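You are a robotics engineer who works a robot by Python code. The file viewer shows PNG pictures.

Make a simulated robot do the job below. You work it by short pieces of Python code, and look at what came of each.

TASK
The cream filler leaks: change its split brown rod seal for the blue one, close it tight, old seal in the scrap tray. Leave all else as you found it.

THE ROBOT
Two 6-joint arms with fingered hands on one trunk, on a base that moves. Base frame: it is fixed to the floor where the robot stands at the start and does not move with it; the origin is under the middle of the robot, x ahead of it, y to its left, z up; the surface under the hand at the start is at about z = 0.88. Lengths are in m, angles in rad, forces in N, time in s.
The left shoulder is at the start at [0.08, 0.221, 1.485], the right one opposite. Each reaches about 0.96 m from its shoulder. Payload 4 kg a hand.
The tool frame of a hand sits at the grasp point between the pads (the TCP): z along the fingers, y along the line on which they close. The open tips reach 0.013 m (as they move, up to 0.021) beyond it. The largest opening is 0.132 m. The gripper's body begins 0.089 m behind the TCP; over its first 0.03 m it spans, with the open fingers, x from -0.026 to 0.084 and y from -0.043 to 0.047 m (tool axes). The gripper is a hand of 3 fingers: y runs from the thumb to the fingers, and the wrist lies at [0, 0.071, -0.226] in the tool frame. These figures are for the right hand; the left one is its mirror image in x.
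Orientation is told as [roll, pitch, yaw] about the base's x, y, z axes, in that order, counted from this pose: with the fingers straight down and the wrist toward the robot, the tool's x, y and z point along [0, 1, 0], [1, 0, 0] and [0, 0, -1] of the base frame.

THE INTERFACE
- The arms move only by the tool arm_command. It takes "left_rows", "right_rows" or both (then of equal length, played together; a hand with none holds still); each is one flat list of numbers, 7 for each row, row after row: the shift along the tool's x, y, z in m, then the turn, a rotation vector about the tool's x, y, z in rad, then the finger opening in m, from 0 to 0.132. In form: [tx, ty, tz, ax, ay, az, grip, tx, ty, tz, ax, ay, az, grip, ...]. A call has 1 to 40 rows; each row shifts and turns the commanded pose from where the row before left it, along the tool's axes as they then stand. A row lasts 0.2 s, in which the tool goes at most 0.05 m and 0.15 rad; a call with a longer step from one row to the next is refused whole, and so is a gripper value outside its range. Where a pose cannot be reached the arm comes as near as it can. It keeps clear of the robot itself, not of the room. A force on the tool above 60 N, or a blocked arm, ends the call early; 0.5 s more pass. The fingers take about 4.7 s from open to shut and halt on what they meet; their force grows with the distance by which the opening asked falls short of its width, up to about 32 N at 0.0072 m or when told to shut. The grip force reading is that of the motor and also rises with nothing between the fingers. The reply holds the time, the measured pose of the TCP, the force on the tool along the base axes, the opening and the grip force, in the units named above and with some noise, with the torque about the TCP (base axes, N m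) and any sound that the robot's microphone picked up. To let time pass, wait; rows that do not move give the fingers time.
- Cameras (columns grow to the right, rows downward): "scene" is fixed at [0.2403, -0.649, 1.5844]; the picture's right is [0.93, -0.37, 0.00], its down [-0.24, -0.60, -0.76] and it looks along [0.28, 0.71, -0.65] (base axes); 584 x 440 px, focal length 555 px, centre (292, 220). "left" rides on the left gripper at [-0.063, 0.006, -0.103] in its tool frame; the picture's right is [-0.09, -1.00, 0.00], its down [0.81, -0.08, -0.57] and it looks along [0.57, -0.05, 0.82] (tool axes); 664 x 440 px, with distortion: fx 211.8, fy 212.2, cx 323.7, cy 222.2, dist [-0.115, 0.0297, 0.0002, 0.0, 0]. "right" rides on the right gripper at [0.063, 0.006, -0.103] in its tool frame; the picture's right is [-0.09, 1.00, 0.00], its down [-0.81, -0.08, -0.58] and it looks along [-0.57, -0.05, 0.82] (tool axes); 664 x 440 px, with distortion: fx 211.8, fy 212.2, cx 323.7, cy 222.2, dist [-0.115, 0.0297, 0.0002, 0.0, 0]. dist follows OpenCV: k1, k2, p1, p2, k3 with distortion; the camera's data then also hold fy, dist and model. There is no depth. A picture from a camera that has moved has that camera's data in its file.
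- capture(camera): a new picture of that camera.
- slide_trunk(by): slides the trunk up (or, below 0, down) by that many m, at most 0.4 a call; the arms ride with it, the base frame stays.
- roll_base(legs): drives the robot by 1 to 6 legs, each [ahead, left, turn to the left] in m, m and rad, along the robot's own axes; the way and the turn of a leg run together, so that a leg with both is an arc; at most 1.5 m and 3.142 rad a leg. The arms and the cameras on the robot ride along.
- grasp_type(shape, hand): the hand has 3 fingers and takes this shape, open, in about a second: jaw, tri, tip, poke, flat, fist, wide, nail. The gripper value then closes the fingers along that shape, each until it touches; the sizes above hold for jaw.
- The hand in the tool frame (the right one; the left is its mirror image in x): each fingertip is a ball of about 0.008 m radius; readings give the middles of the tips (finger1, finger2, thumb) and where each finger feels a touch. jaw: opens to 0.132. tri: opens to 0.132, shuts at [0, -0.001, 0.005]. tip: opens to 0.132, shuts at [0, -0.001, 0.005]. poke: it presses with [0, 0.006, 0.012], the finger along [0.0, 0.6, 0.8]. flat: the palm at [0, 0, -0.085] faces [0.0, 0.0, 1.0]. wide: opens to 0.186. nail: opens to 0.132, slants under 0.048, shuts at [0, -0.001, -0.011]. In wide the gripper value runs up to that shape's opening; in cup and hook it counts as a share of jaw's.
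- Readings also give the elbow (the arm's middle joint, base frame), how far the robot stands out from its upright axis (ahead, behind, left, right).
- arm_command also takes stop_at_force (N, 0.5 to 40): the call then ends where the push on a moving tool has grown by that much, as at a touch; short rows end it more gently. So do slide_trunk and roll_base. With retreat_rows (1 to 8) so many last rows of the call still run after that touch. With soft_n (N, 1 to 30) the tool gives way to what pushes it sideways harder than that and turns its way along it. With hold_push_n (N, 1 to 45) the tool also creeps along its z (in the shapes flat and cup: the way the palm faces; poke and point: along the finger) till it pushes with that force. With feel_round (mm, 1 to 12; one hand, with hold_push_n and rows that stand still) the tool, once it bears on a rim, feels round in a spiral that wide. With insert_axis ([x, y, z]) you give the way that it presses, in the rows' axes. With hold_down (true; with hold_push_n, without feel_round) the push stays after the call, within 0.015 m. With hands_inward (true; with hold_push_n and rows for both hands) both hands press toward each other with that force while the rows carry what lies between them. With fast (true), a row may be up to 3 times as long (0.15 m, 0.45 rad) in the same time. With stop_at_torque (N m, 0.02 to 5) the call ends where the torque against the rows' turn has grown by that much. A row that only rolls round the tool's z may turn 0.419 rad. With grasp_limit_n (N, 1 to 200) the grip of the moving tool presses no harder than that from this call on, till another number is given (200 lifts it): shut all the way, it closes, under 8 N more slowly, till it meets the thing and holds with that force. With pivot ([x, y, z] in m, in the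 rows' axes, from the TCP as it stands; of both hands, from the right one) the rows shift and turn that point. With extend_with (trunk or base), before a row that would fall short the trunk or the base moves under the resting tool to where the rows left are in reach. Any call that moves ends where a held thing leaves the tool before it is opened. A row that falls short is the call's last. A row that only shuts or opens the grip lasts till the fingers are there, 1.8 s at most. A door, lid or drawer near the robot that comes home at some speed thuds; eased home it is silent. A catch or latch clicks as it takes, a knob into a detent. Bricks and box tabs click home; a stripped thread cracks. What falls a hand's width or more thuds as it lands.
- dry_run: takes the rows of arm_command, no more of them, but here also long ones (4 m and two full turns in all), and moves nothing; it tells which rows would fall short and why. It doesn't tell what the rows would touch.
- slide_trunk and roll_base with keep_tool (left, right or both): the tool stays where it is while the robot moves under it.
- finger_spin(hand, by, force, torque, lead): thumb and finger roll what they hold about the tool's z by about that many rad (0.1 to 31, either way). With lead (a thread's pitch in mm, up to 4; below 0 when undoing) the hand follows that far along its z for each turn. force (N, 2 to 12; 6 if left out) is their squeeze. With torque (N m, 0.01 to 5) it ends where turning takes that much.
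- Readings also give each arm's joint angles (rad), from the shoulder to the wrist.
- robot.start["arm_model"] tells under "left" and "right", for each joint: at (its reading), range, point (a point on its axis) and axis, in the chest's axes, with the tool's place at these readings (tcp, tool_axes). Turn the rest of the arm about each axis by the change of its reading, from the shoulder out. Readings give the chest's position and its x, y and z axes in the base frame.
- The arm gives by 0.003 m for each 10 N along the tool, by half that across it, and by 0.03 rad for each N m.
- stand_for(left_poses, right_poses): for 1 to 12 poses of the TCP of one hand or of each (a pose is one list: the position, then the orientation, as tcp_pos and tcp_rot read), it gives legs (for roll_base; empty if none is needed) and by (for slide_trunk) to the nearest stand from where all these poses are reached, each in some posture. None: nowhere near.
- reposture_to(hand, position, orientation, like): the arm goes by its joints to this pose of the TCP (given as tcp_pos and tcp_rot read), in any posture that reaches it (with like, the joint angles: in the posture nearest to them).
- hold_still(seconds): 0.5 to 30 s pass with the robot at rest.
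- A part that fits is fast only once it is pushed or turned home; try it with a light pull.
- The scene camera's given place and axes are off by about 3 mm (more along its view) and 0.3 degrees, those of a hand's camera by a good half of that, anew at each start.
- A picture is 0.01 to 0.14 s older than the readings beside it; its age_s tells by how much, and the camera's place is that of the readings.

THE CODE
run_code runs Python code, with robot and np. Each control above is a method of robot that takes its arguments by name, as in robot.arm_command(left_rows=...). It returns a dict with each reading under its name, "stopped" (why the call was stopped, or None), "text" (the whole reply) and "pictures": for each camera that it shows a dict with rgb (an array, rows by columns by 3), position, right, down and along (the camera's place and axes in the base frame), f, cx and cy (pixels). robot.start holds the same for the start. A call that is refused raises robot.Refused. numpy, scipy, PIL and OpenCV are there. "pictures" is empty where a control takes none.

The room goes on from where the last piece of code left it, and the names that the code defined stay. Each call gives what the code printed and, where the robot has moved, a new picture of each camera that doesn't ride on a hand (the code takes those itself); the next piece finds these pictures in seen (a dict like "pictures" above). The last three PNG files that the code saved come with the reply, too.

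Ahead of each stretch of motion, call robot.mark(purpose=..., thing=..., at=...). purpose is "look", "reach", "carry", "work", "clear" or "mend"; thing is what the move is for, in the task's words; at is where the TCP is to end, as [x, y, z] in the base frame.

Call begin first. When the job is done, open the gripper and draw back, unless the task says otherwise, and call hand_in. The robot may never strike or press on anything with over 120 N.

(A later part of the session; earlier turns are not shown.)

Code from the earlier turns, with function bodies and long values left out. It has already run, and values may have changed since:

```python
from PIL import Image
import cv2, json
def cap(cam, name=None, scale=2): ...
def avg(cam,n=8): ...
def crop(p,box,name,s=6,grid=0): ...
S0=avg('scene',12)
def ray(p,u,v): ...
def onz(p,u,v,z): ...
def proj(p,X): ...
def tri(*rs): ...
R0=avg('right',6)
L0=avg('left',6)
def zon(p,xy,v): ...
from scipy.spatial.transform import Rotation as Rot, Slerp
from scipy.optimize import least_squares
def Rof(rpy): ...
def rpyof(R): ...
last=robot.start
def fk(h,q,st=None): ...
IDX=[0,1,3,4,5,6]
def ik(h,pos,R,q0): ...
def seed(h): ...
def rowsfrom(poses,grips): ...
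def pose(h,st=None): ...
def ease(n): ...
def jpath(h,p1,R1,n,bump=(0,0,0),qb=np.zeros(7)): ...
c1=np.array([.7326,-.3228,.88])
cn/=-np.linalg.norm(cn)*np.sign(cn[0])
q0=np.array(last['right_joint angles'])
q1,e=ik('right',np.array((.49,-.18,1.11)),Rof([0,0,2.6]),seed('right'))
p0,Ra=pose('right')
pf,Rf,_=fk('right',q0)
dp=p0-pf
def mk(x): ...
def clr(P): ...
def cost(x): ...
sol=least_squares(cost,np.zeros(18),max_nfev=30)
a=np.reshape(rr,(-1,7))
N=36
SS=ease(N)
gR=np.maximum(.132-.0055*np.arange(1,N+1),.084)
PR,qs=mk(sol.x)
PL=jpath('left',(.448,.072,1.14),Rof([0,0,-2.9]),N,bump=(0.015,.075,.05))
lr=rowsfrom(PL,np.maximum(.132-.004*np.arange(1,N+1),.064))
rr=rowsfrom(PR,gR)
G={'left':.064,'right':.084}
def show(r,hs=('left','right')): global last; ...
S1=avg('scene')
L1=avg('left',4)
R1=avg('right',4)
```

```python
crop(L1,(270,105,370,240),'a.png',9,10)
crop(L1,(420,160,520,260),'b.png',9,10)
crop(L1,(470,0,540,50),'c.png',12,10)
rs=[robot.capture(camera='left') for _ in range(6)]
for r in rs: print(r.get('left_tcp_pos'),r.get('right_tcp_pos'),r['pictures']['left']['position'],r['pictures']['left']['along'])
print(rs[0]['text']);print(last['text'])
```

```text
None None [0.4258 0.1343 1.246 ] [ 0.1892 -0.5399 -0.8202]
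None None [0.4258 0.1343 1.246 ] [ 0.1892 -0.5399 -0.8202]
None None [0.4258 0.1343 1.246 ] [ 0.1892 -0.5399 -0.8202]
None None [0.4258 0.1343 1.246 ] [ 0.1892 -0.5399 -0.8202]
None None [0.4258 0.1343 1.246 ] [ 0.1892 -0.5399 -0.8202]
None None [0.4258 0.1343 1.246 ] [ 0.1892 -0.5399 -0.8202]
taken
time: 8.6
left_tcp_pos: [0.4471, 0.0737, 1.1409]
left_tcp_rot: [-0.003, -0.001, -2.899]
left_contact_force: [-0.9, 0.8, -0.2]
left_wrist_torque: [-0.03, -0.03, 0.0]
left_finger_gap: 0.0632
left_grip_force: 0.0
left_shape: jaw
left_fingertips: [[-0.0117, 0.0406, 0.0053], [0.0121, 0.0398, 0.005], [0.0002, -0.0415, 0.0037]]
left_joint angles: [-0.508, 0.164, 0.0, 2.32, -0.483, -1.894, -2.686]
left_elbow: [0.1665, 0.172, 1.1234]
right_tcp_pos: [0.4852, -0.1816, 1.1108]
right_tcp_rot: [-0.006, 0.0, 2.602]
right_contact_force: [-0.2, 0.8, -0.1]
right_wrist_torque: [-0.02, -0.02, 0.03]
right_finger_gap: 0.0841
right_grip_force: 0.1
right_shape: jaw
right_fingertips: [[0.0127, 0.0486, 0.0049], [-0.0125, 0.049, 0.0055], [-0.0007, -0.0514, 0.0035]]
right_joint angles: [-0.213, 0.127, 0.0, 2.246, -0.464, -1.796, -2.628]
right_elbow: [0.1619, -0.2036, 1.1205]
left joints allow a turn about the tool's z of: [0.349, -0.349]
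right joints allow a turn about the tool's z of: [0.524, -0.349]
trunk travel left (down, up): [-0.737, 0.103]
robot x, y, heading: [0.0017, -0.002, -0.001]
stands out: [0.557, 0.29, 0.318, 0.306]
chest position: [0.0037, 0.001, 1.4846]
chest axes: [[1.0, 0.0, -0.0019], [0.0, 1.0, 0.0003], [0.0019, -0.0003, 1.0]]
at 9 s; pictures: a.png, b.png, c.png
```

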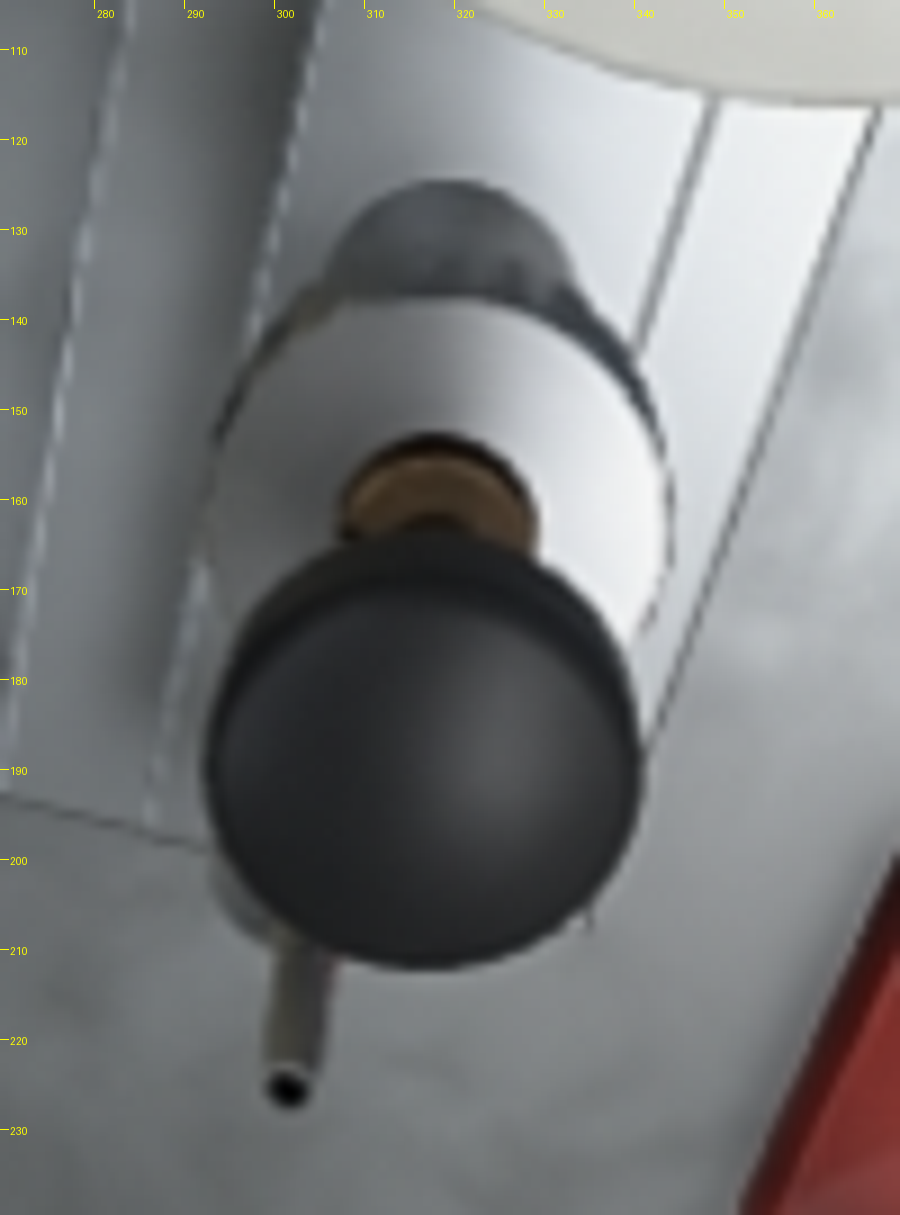

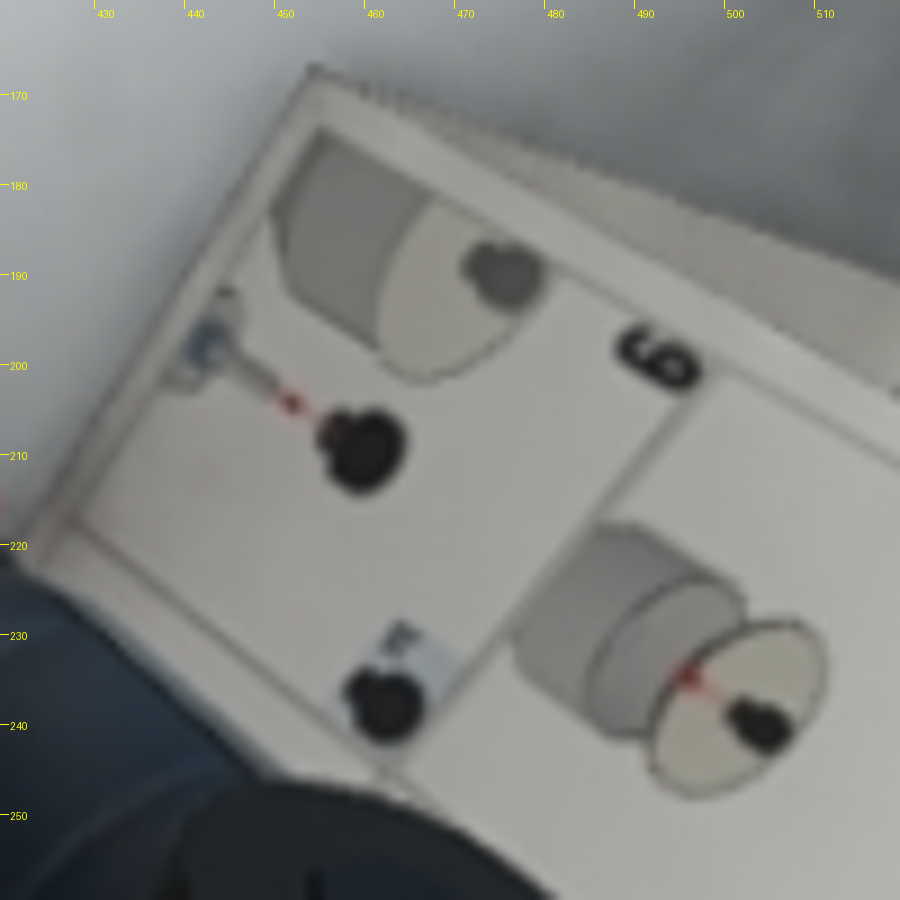

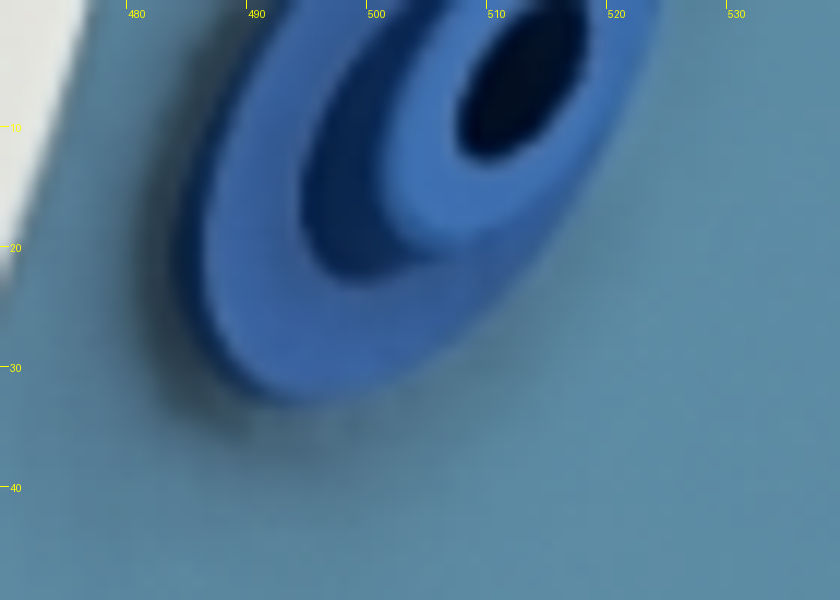

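```python
print('knob top',tri(ray(S0,244.5,152.3),ray(L1,316.6,190.8)))
print('cap top',tri(ray(S0,246.8,185.2),ray(L1,317.9,162)))
print('seal top',tri(ray(S0,246.4,181.2),ray(L1,318.2,165)))
print('nozzle',tri(ray(S0,264.8,206),ray(L1,301.5,225.5)))
print('blue top',tri(ray(S0,290.4,155.3),ray(L1,513,5.5)),tri(ray(R1,776/2,624/2),ray(L1,513,5.5)))
print('mat corner',tri(ray(L0,253,163.5),ray(L1,1216/2,225/2),ray(R1,614/2,662/2)))
print('plate corner',tri(ray(R0,68/2,285/2),ray(L1,540/2,385/2),ray(R1,834/2,308/2)))
print('plate corner',tri(ray(R0,304/2,234/2),ray(R1,701/2,398/2)))
print('card corner',tri(ray(L1,454.5,166.8),ray(R1,637/2,558/2),ray(S1,367,210)))
for z in [1.09,1.095]: print(onz(L1,292.4,190.5,z),onz(L1,340.9,190.5,z),np.linalg.norm(onz(L1,292.4,190.5,z)-onz(L1,340.9,190.5,z)))
print(np.linalg.norm(onz(L1,291.5,162,1.03)-onz(L1,344.4,162,1.03)),np.linalg.norm(onz(L1,307.3,163,1.038)-onz(L1,329.4,163,1.038)))
print('hopper',[onz(L1,u/2,v/2,1.085) for u,v in [(533,20),(620,196),(750,233),(915,105)]])
```

```text
knob top (array([0.4454, 0.0637, 1.0997]), [0.0005870597526198845, 0.0005870597526197762])
cap top (array([0.4453, 0.0639, 1.0348]), [0.0010004010946104147, 0.0010004010946103794])
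seal top (array([0.4454, 0.0639, 1.0431]), [0.0006225486861422819, 0.0006225486861422111])
nozzle (array([ 0.4502, -0.0112,  1.0451]), [0.00107574540778511, 0.001075745407785065])
blue top (array([0.612 , 0.2862, 0.9154]), [0.0005856607641476377, 0.0005856607641475347]) (array([0.6188, 0.2935, 0.8981]), [0.0019676447015067604, 0.0019676447015067305])
mat corner (array([0.8786, 0.2591, 0.8873]), [0.004742819720255955, 0.0012114310878115777, 0.0038741071097766495])
plate corner (array([ 0.3897, -0.0691,  0.8884]), [0.0016057385721033048, 0.0006632453942170057, 0.0018850440730045035])
plate corner (array([ 0.5187, -0.0601,  0.8844]), [0.001488228495830009, 0.0014882284958300659])
card corner (array([0.7007, 0.0914, 0.8782]), [0.0003405121283979738, 0.004235722183800814, 0.004211068318956157])
[0.4273 0.053  1.09  ] [0.4647 0.0659 1.09  ] 0.039599034134809384
[0.4272 0.0556 1.095 ] [0.4634 0.0681 1.095 ] 0.038329834322796325
0.05542838094911511 0.022326619189030502
hopper [array([0.3823, 0.159 , 1.085 ]), array([0.4205, 0.1219, 1.085 ]), array([0.4673, 0.126 , 1.085 ]), array([0.5001, 0.1802, 1.085 ])]
at 9 s; pictures: none, as the robot has not moved
```

```python
print(onz(L1,319,124.5,.933))
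def line(h,p1,R1=None,n=None,v=.03,w=.11,start=None):
    p0,Ra=start or pose(h); p1=np.array(p1,float); R1=Ra if R1 is None else R1
    rv=Rot.from_matrix(R1@Ra.T).as_rotvec()
    n=n or max(2,int(np.ceil(1.25*max(np.linalg.norm(p1-p0)/v,np.linalg.norm(rv)/w))))
    return [(p0+(p1-p0)*s,Rot.from_rotvec(rv*s).as_matrix()@Ra) for s in ease(n)]
def Y(y): return Rof([0,0,y])
def play(h,P,g=None,**kw):
    n=len(P)-1; g=G[h] if g is None else g
    gs=np.full(n,g) if np.isscalar(g) else g
    r=robot.arm_command(**{h+'_rows':rowsfrom(P,gs)},**kw); G[h]=float(gs[-1]); show(r,[h]); return r
robot.mark(purpose='reach',thing='knob of the cream filler',at=[.445,.065,1.098])
play('left',line('left',(.445,.065,1.098),Y(-2.9),v=.012))
L2=avg('left',4);crop(L2,(190,110,450,290),'a.png',5,10)
```

```text
[0.4375 0.0822 0.933 ]
t 10.2 stopped None
left tcp_pos=[0.4447, 0.0646, 1.0983] tcp_rot=[-0.003, -0.001, -2.899] contact_force=[-0.1, -0.4, -0.9] wrist_torque=[-0.02, -0.02, 0.0] finger_gap=0.0632 grip_force=0.0
  > left joints allow a turn about the tool's z of: [0.349, -0.524]
at 10 s; pictures: scene, a.png
```

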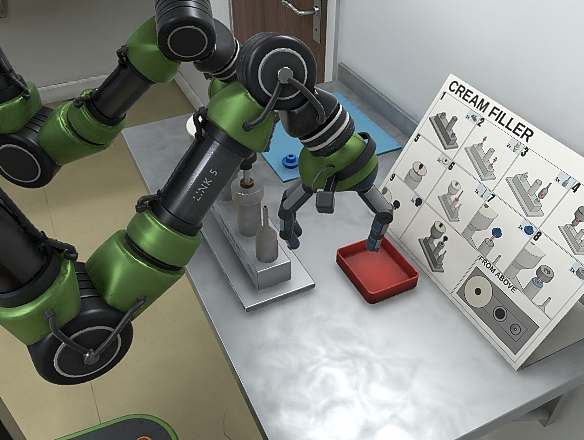

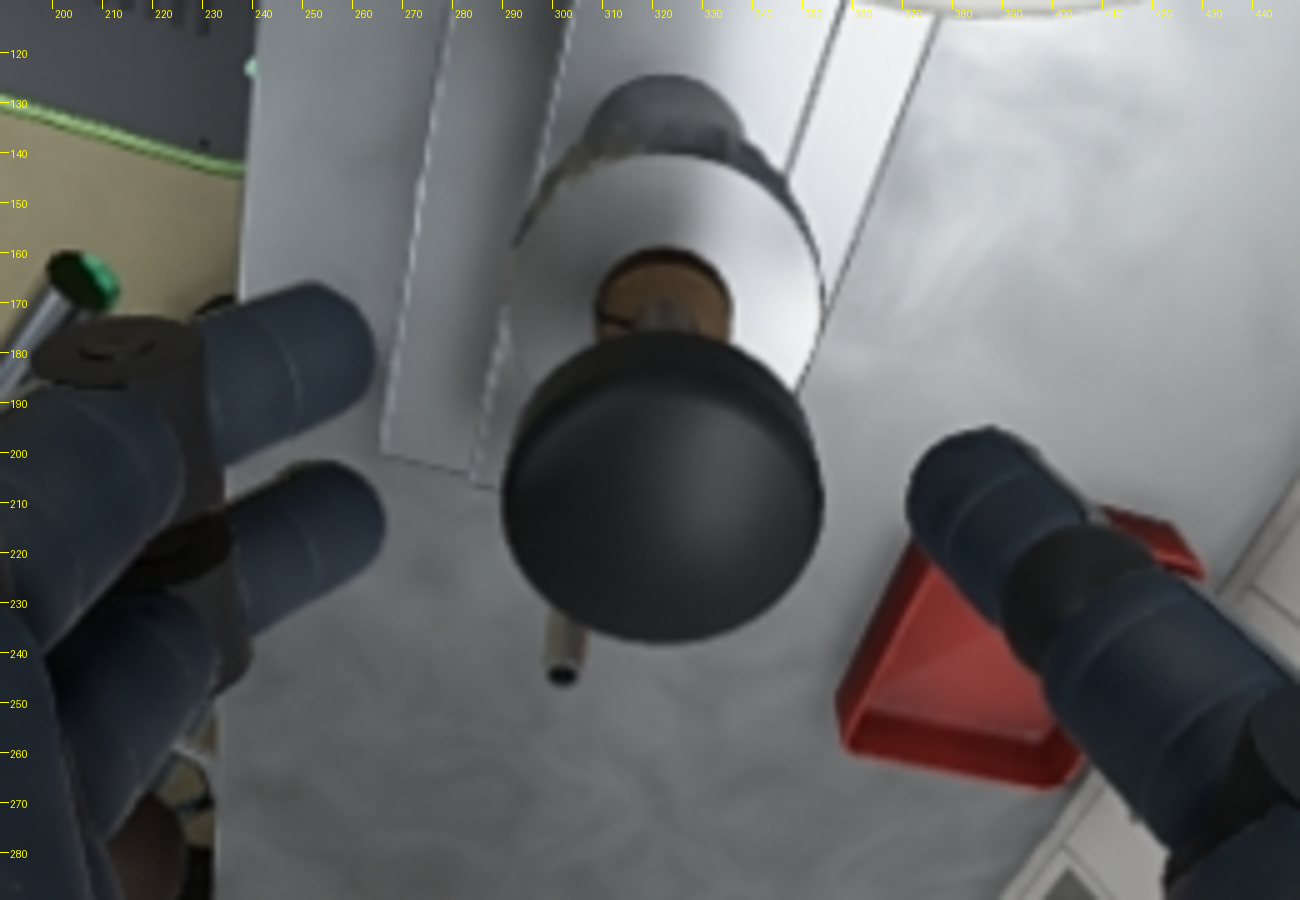

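```python
from PIL import ImageDraw
def circ(c,r,R=np.eye(3),n=60):
    t=np.linspace(0,2*np.pi,n); return np.array(c)+r*(np.outer(np.cos(t),R[:,0])+np.outer(np.sin(t),R[:,1]))
def sph(p,c,r):
    d=c-p['position'];d/=np.linalg.norm(d);a=np.cross(d,[1,0,0.1]);a/=np.linalg.norm(a);return circ(c,r,np.c_[a,np.cross(d,a),d])
def overlay(p,box,name,curves,s=6):
    crop(p,box,name,s,10); im=Image.open(name);d=ImageDraw.Draw(im)
    for i,C in enumerate(curves):
        uv=(proj(p,C)-box[:2]+.5)*s
        for u,v in uv: d.ellipse([u-1,v-1,u+1,v+1],fill=[(255,0,0),(0,255,0),(255,255,0),(0,255,255),(255,0,255)][i%5])
    im.save(name)
def tips(h,p):
    q,R=pose(h);return [sph(p,q+R@np.array(t),.008) for t in last[h+'_fingertips']]
print('knob',tri(ray(L2,322.2,211.8),ray(L1,316.6,190.8)),tri(ray(L2,322.2,211.8),ray(S0,244.5,152.3)))
print('nozzle',tri(ray(L2,302,244.3),ray(L1,301.5,225.5)))
A=np.array([.4455,.064])
overlay(L2,(220,110,420,260),'a.png',tips('left',L2)+[circ([*A,1.0985],.019),circ([*A,1.087],.019),circ([*A,1.034],.0275),circ([*A,1.042],.011),circ([*A,.933],.02)])
print(last['left_fingertips'])
```

```text
knob (array([0.4446, 0.0661, 1.1039]), [0.0004537982203549588, 0.00045379822035491123]) (array([0.4459, 0.0638, 1.0996]), [8.059128584038106e-05, 8.05912858401958e-05])
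nozzle (array([ 0.4493, -0.0092,  1.0472]), [0.00041588141224235044, 0.0004158814122423519])
[[-0.0117, 0.0406, 0.0053], [0.0121, 0.0398, 0.005], [0.0002, -0.0415, 0.0037]]
at 10 s; pictures: a.png
```

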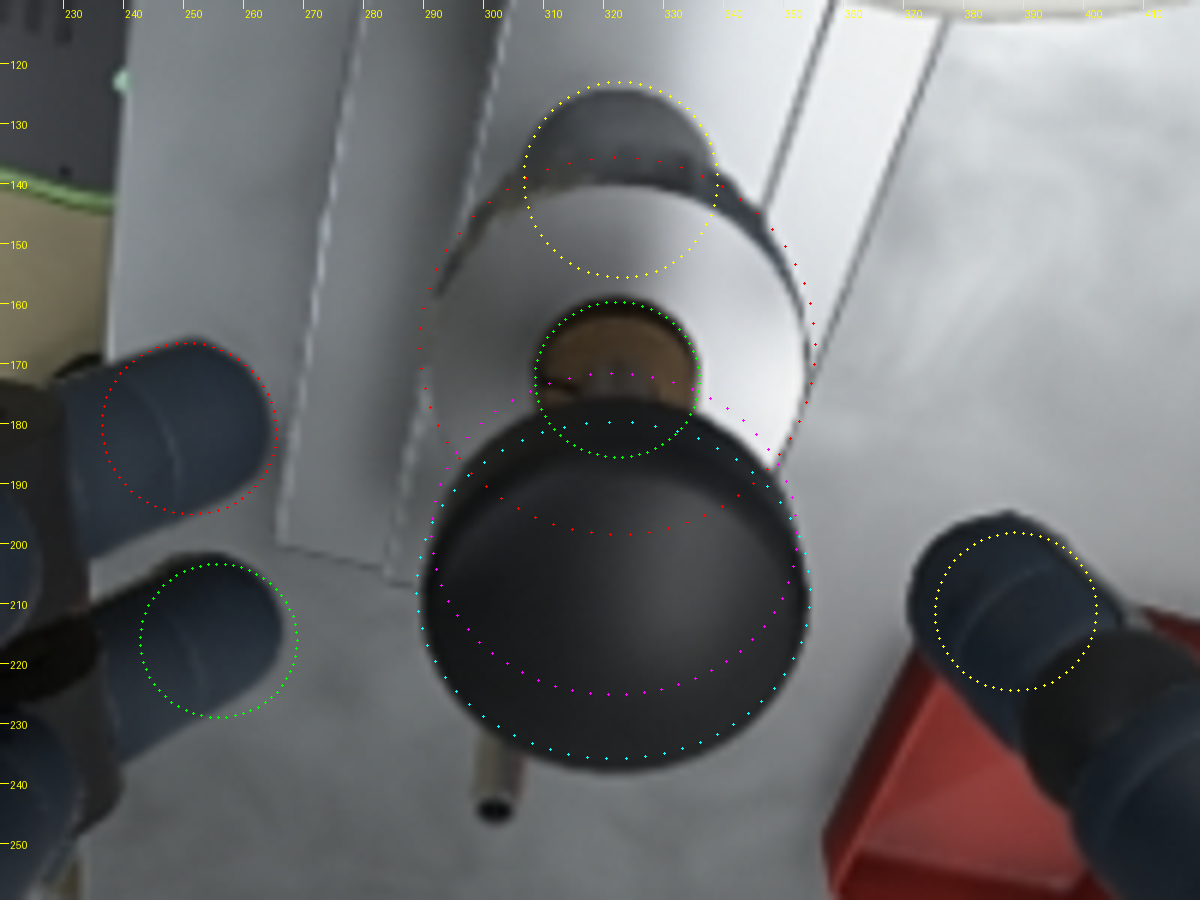

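```python
P=line('left',(.4455,.063,1.098),Y(-2.9),n=4);P+=[P[-1]]*4
r=play('left',P,[.058,.052,.047,.042,.037,.032,.028,.028],grasp_limit_n=25)
print(r['left_fingertips'])
L3=avg('left',4);crop(L3,(220,110,420,260),'a.png',6,10)
```

```text
t 12.7 stopped None
left tcp_pos=[0.446, 0.0628, 1.0989] tcp_rot=[0.006, 0.0, -2.903] contact_force=[2.9, 1.7, -1.2] wrist_torque=[-0.02, 0.02, 0.02] finger_gap=0.0332 grip_force=23.2
  > left_mean force: [2.76, 1.04, -0.05]
  > left_touch: [[-0.008, 0.0166, 0.0046], [0.0079, 0.0162, 0.0043], [0.0, -0.0185, 0.0037]]
  > right_mean force: [-0.18, -0.09, -0.05]
  > left joints allow a turn about the tool's z of: [0.349, -0.524]
[[-0.0115, 0.0213, 0.0039], [0.0124, 0.0209, 0.0035], [0.0001, -0.0242, 0.0028]]
at 13 s; pictures: scene, a.png
```

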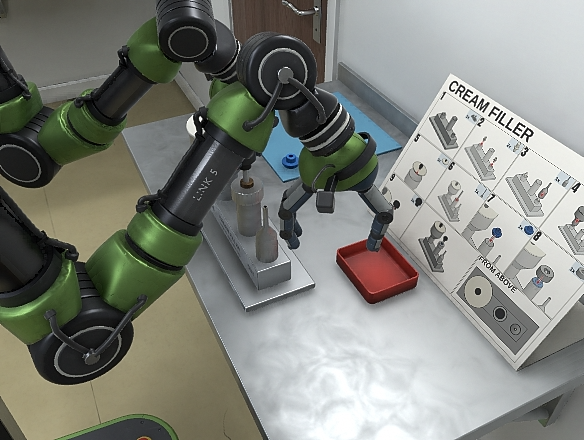

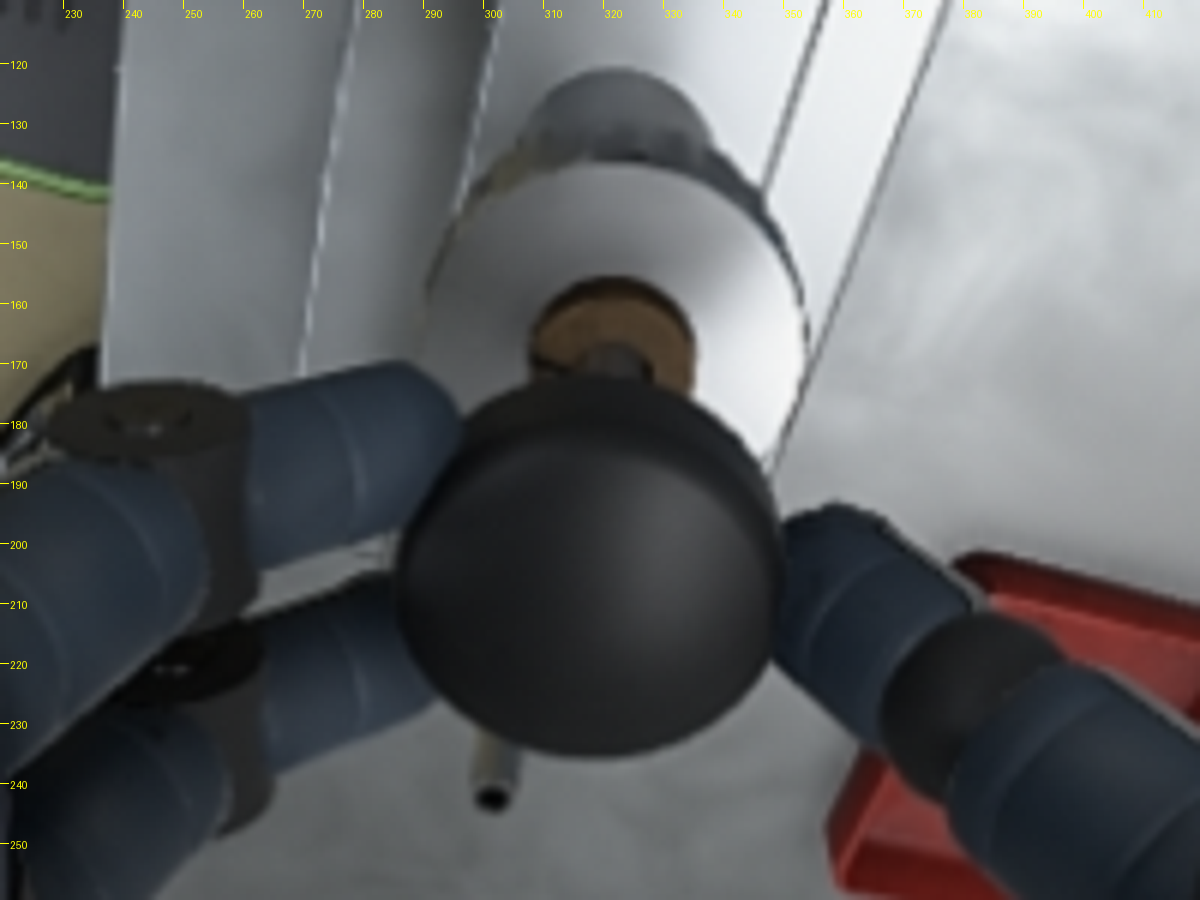

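```python
robot.mark(purpose='work',thing='knob of the cream filler',at=[.4472,.0635,1.113])
p,R=pose('left');R=Y(-2.9)
P=[(p,R)]+[(p+[.0015,.0005,.002*k],R) for k in range(1,8)]
r=play('left',P,stop_at_force=14)
L4=avg('left',4);crop(L4,(220,110,420,260),'a.png',6,10)
S2=avg('scene');crop(S2,(220,150,300,250),'b.png',9,10)
```

```text
t 14.6 stopped None
left tcp_pos=[0.4469, 0.0635, 1.1122] tcp_rot=[0.006, -0.001, -2.903] contact_force=[0.4, 0.3, -2.6] wrist_torque=[-0.02, 0.06, -0.02] finger_gap=0.032 grip_force=17.3
  > left_touch: [[-0.0077, 0.0172, 0.0051], [0.008, 0.0172, 0.0055], [-0.0003, -0.0188, 0.0039]]
  > left joints allow a turn about the tool's z of: [0.349, -0.349]
at 15 s; pictures: scene, a.png, b.png
```

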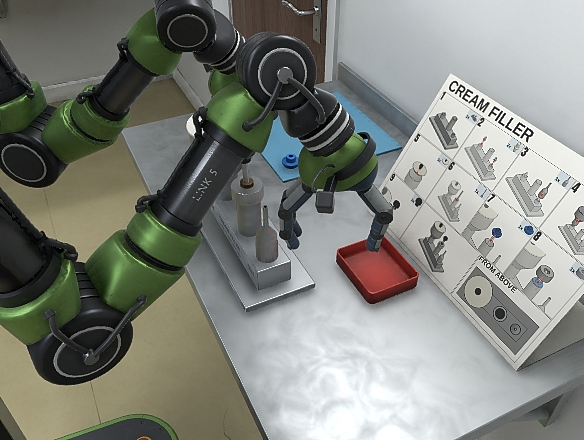

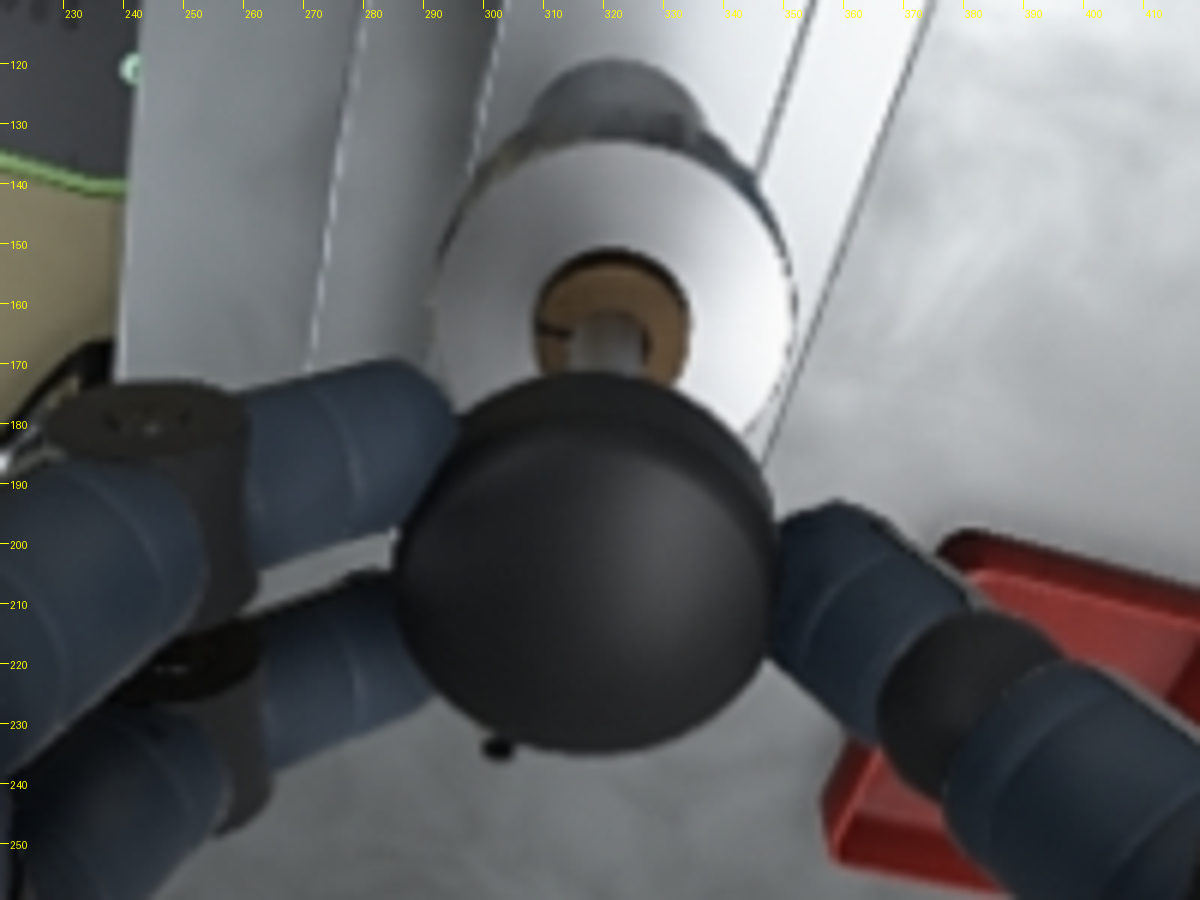

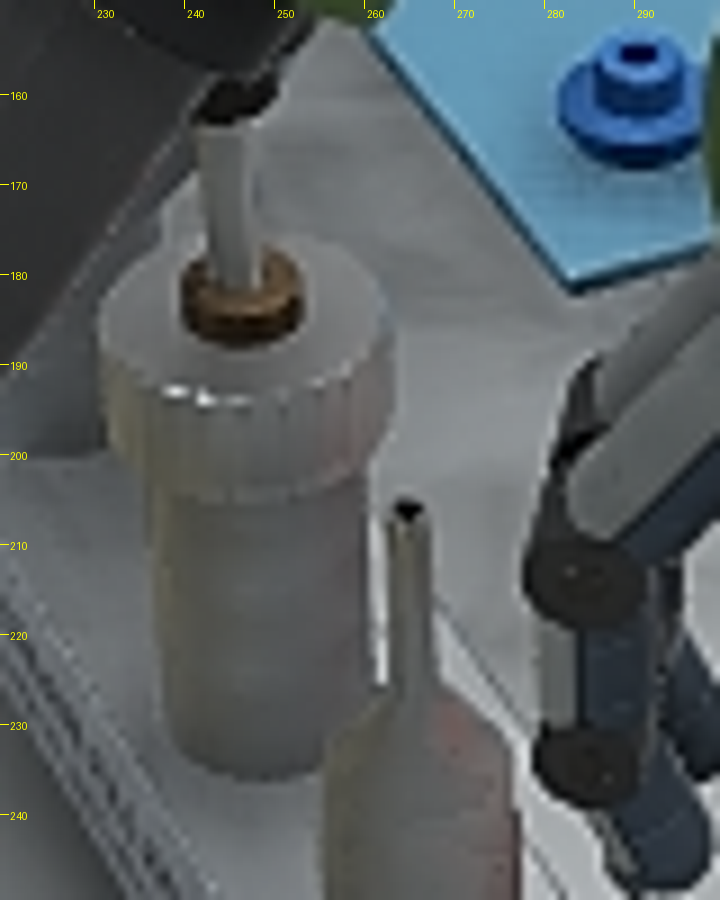

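```python
robot.mark(purpose='work',thing='knob of the cream filler',at=[.4485,.064,1.126])
p,R=pose('left');R=Y(-2.9)
P=[(p,R)]+[(p+[.0015,.0005,.003*k],R) for k in range(1,5)]+[(p+[.0015,.0005,.012],R)]*2
r=play('left',P,stop_at_force=12)
L5=avg('left',4);crop(L5,(220,110,420,260),'a.png',6,10)
S3=avg('scene');crop(S3,(220,140,300,250),'b.png',9,10)
```

```text
t 15.9 stopped None
left tcp_pos=[0.447, 0.0647, 1.123] tcp_rot=[0.006, -0.001, -2.905] contact_force=[0.0, -0.1, -2.0] wrist_torque=[-0.01, 0.05, 0.0] finger_gap=0.032 grip_force=17.5
  > left_mean force: [-0.1, 0.25, -1.55]
  > left_touch: [[-0.0085, 0.0169, 0.0053], [0.0083, 0.0163, 0.0049], [0.0005, -0.0183, 0.0036]]
  > right_mean force: [0.1, 0.17, 0.18]
  > left joints allow a turn about the tool's z of: [0.349, -0.349]
at 16 s; pictures: scene, a.png, b.png
```

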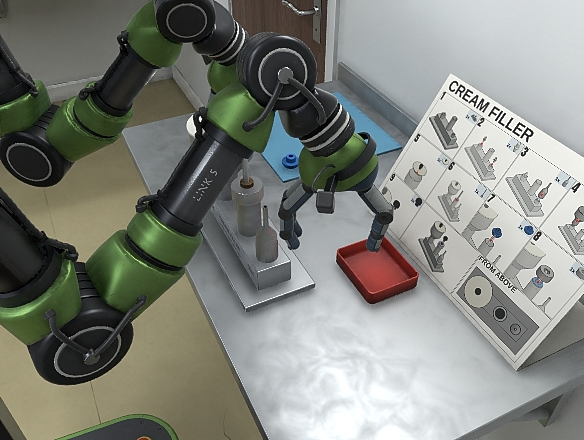

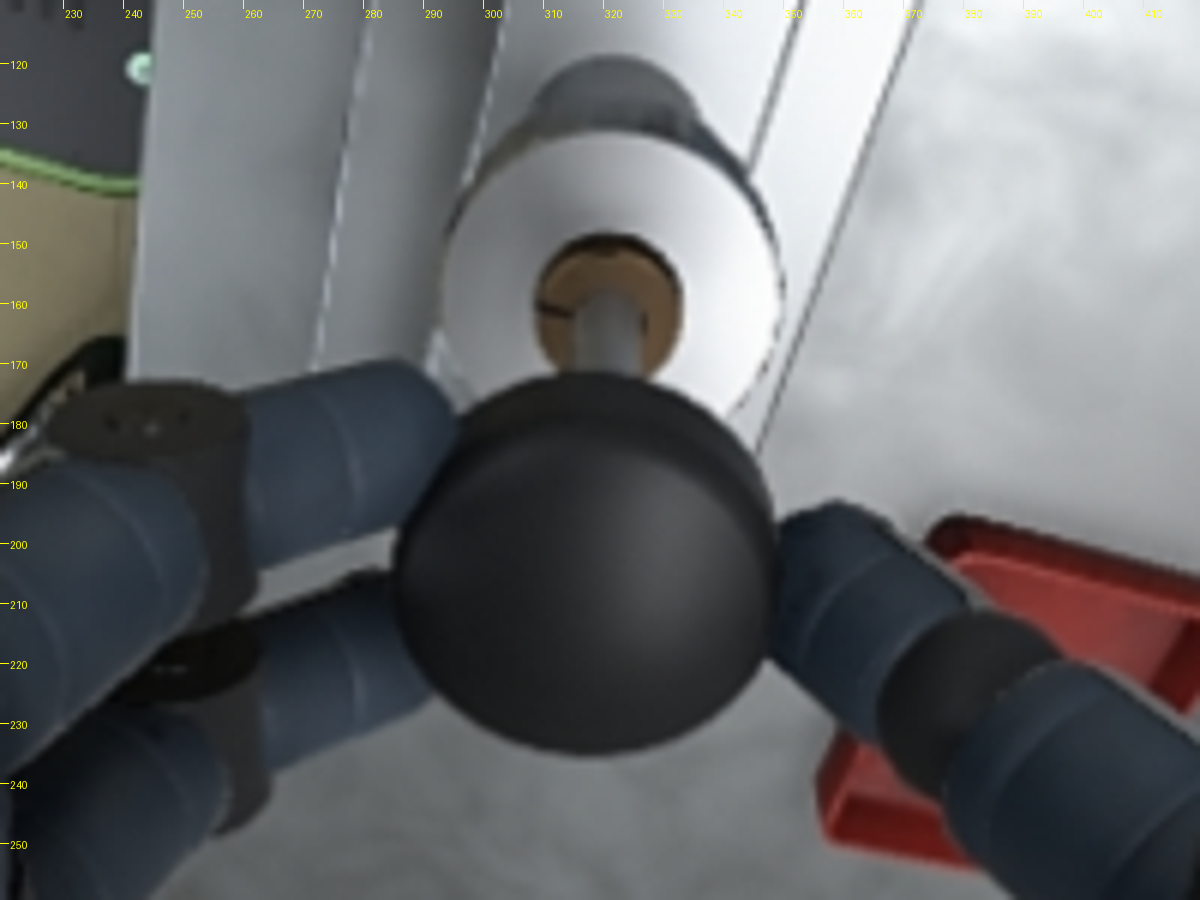

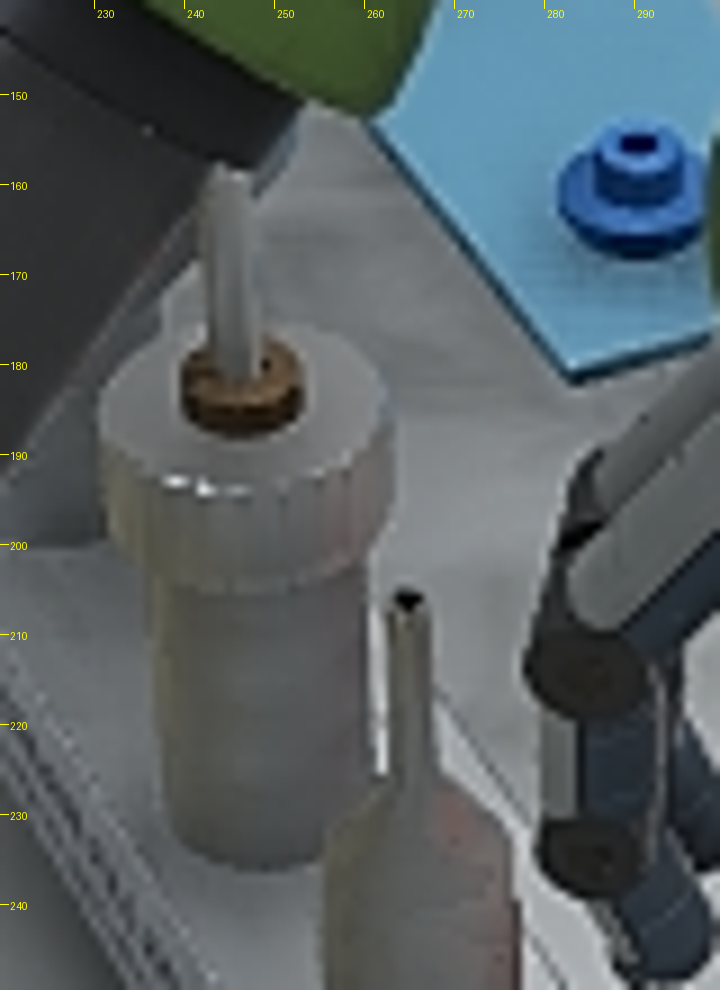

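```python
p,R=pose('left');R=Y(-2.9)
P=[(p,R)]+[(p+[.001*min(k/3,1),0,.004*k],R) for k in range(1,16)]
print(robot.dry_run(left_rows=rowsfrom(P+[(p+[.001,0,.08],R)],[G['left']]*16))['text'])
robot.mark(purpose='work',thing='knob of the cream filler',at=[.448,.0645,1.17])
r=play('left',P[:13],stop_at_force=6)
L6=avg('left',4);crop(L6,(220,110,420,260),'a.png',6,10)
R6=avg('right',4);crop(R6,(0,0,664,440),'b.png',2)
```

```text
left hand would fall short: row 16 (row 16: joint 5 at its end (1 is at the shoulder); short by 0.02 m and 0.0 rad; the last pose is in reach with the trunk moved by 0.05 m; with extend_with the robot looks for a place from which the rows are in reach)
left fingertips at the last pose, as now bent (base frame): [[0.425, 0.071, 1.2], [0.43, 0.047, 1.2], [0.472, 0.07, 1.201]]
t 18.8 stopped stopped in row 12 (left hand): the force on the tool changed by as much as was asked; the commanded pose now lies on the row's line, as far along as the tool got
left tcp_pos=[0.4484, 0.0648, 1.1608] tcp_rot=[0.006, 0.0, -2.903] contact_force=[0.6, 0.3, -0.9] wrist_torque=[0.0, -0.01, -0.04] finger_gap=0.032 grip_force=16.5
  > left_touch: [[-0.0079, 0.017, 0.0048], [0.0077, 0.0172, 0.0052], [-0.0004, -0.0163, 0.0037]]
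  > left joints allow a turn about the tool's z of: [0.349, -0.175]
  > heard: pop
  > stopped in row 12 (left hand): the force on the tool changed by as much as was asked; the commanded pose now lies on the row's line, as far along as the tool got
at 19 s; pictures: scene, a.png, b.png
```

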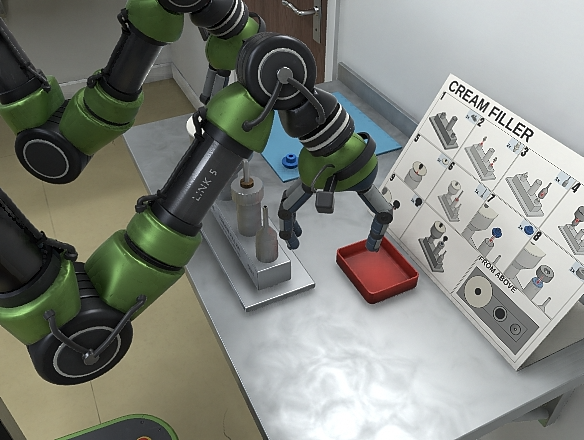

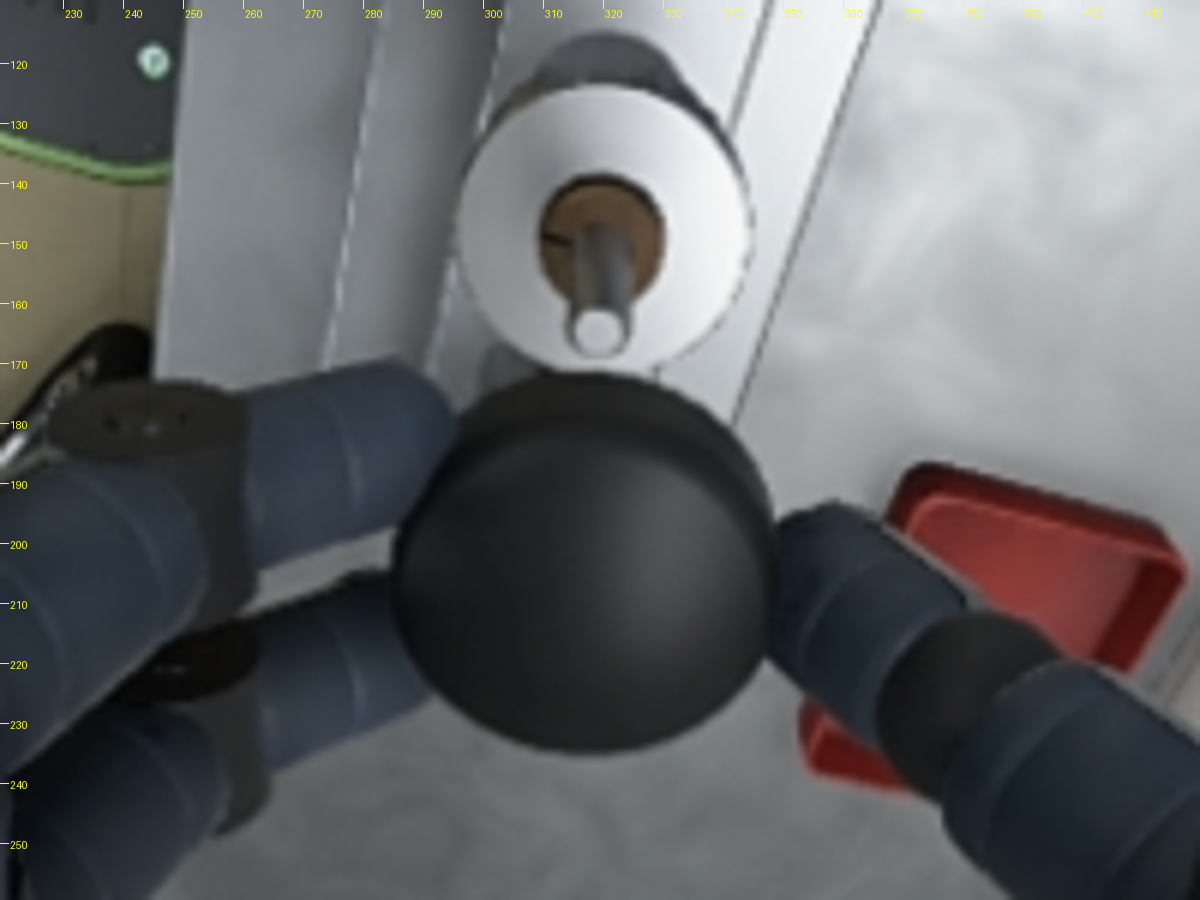

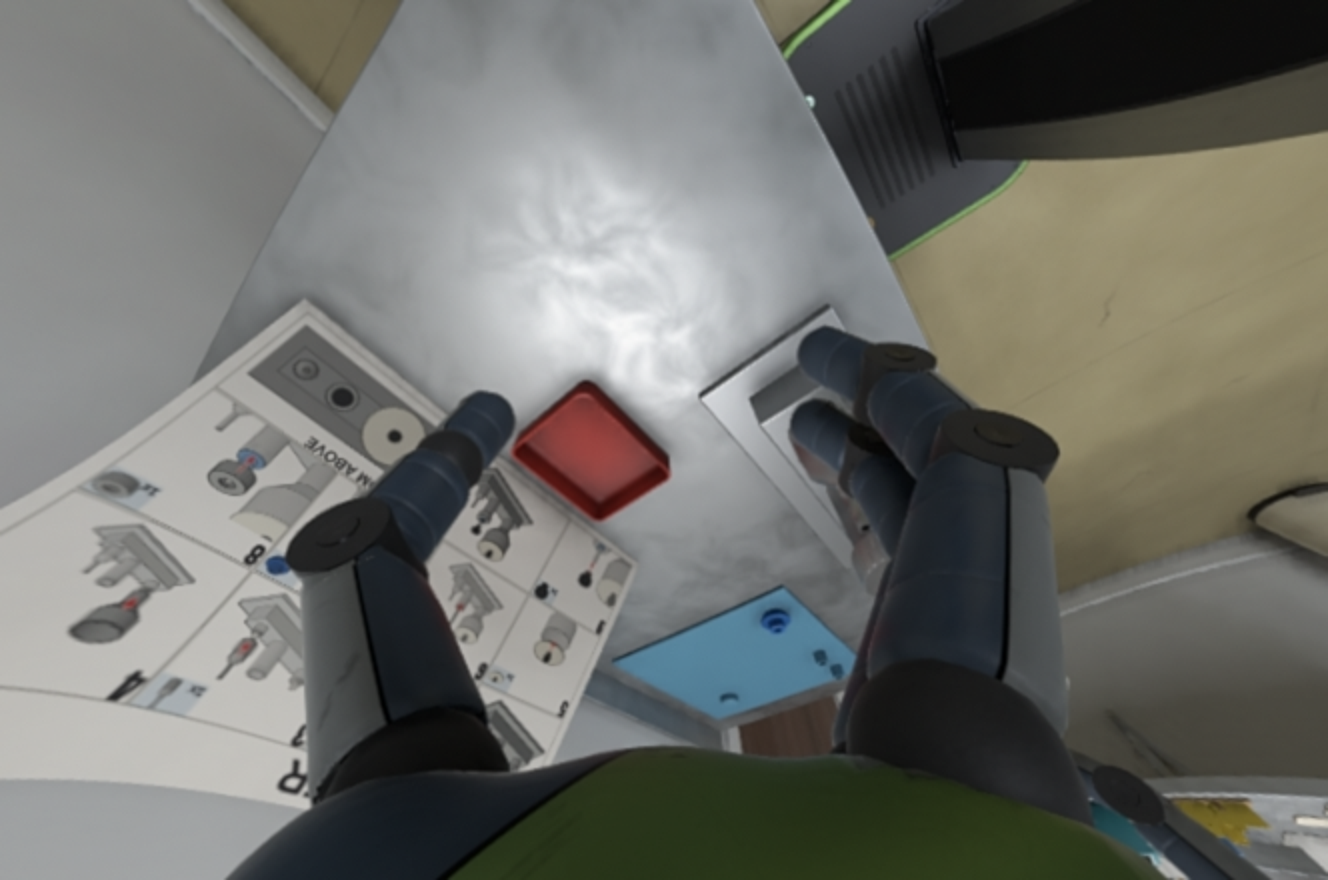

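```python
def toolray(p,st,h,u,v):
    q,R=pose(h,st);o,d=ray(p,u,v);return R.T@(o-q),R.T@d
def onx(o,d,x): return o+d*(x-o[0])/d[0]
print('left gap32 knuckle',onx(*toolray(L6,last,'left',244,179),-.0225))
print('left gap63 knuckle',onx(*toolray(L6,last,'left',213,179),-.0225),onx(*toolray(L6,last,'left',161,220),-.024),'thumb',onx(*toolray(L6,last,'left',464,263),-.013))
print('right gap84',onx(*toolray(R6,last,'right',449,178),.0225),onx(*toolray(R6,last,'right',499,218),.024),'thumb',onx(*toolray(R6,last,'right',169,266),.013))
print('rod top',tri(ray(L6,319,164.7),(np.array([.4458,.0635,1]),np.array([0,0,1.]))))
g=cv2.cvtColor(L6['rgb'],cv2.COLOR_RGB2GRAY)
crop(L6,(0,0,664,440),'a.png',2,50)
overlay(S0,(170,100,290,240),'b.png',[circ([.44,.178,1.085],.06),circ([.437,.181,1.09],.058)],7)
overlay(L1,(240,0,500,140),'c.png',[circ([.44,.178,1.085],.06),circ([.437,.181,1.09],.058)],4)
```

```text
left gap32 knuckle [-0.0225  0.0367 -0.0155]
left gap63 knuckle [-0.0225  0.0501 -0.0176] [-0.024   0.0516 -0.0522] thumb [-0.013  -0.0529 -0.0506]
right gap84 [ 0.0225  0.0576 -0.0159] [ 0.024   0.0569 -0.0503] thumb [ 0.013  -0.0589 -0.0503]
rod top (array([0.4459, 0.0635, 1.0873]), [0.00011468708743562468, 0.00011468708743556982])
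at 19 s; pictures: a.png, b.png, c.png
```

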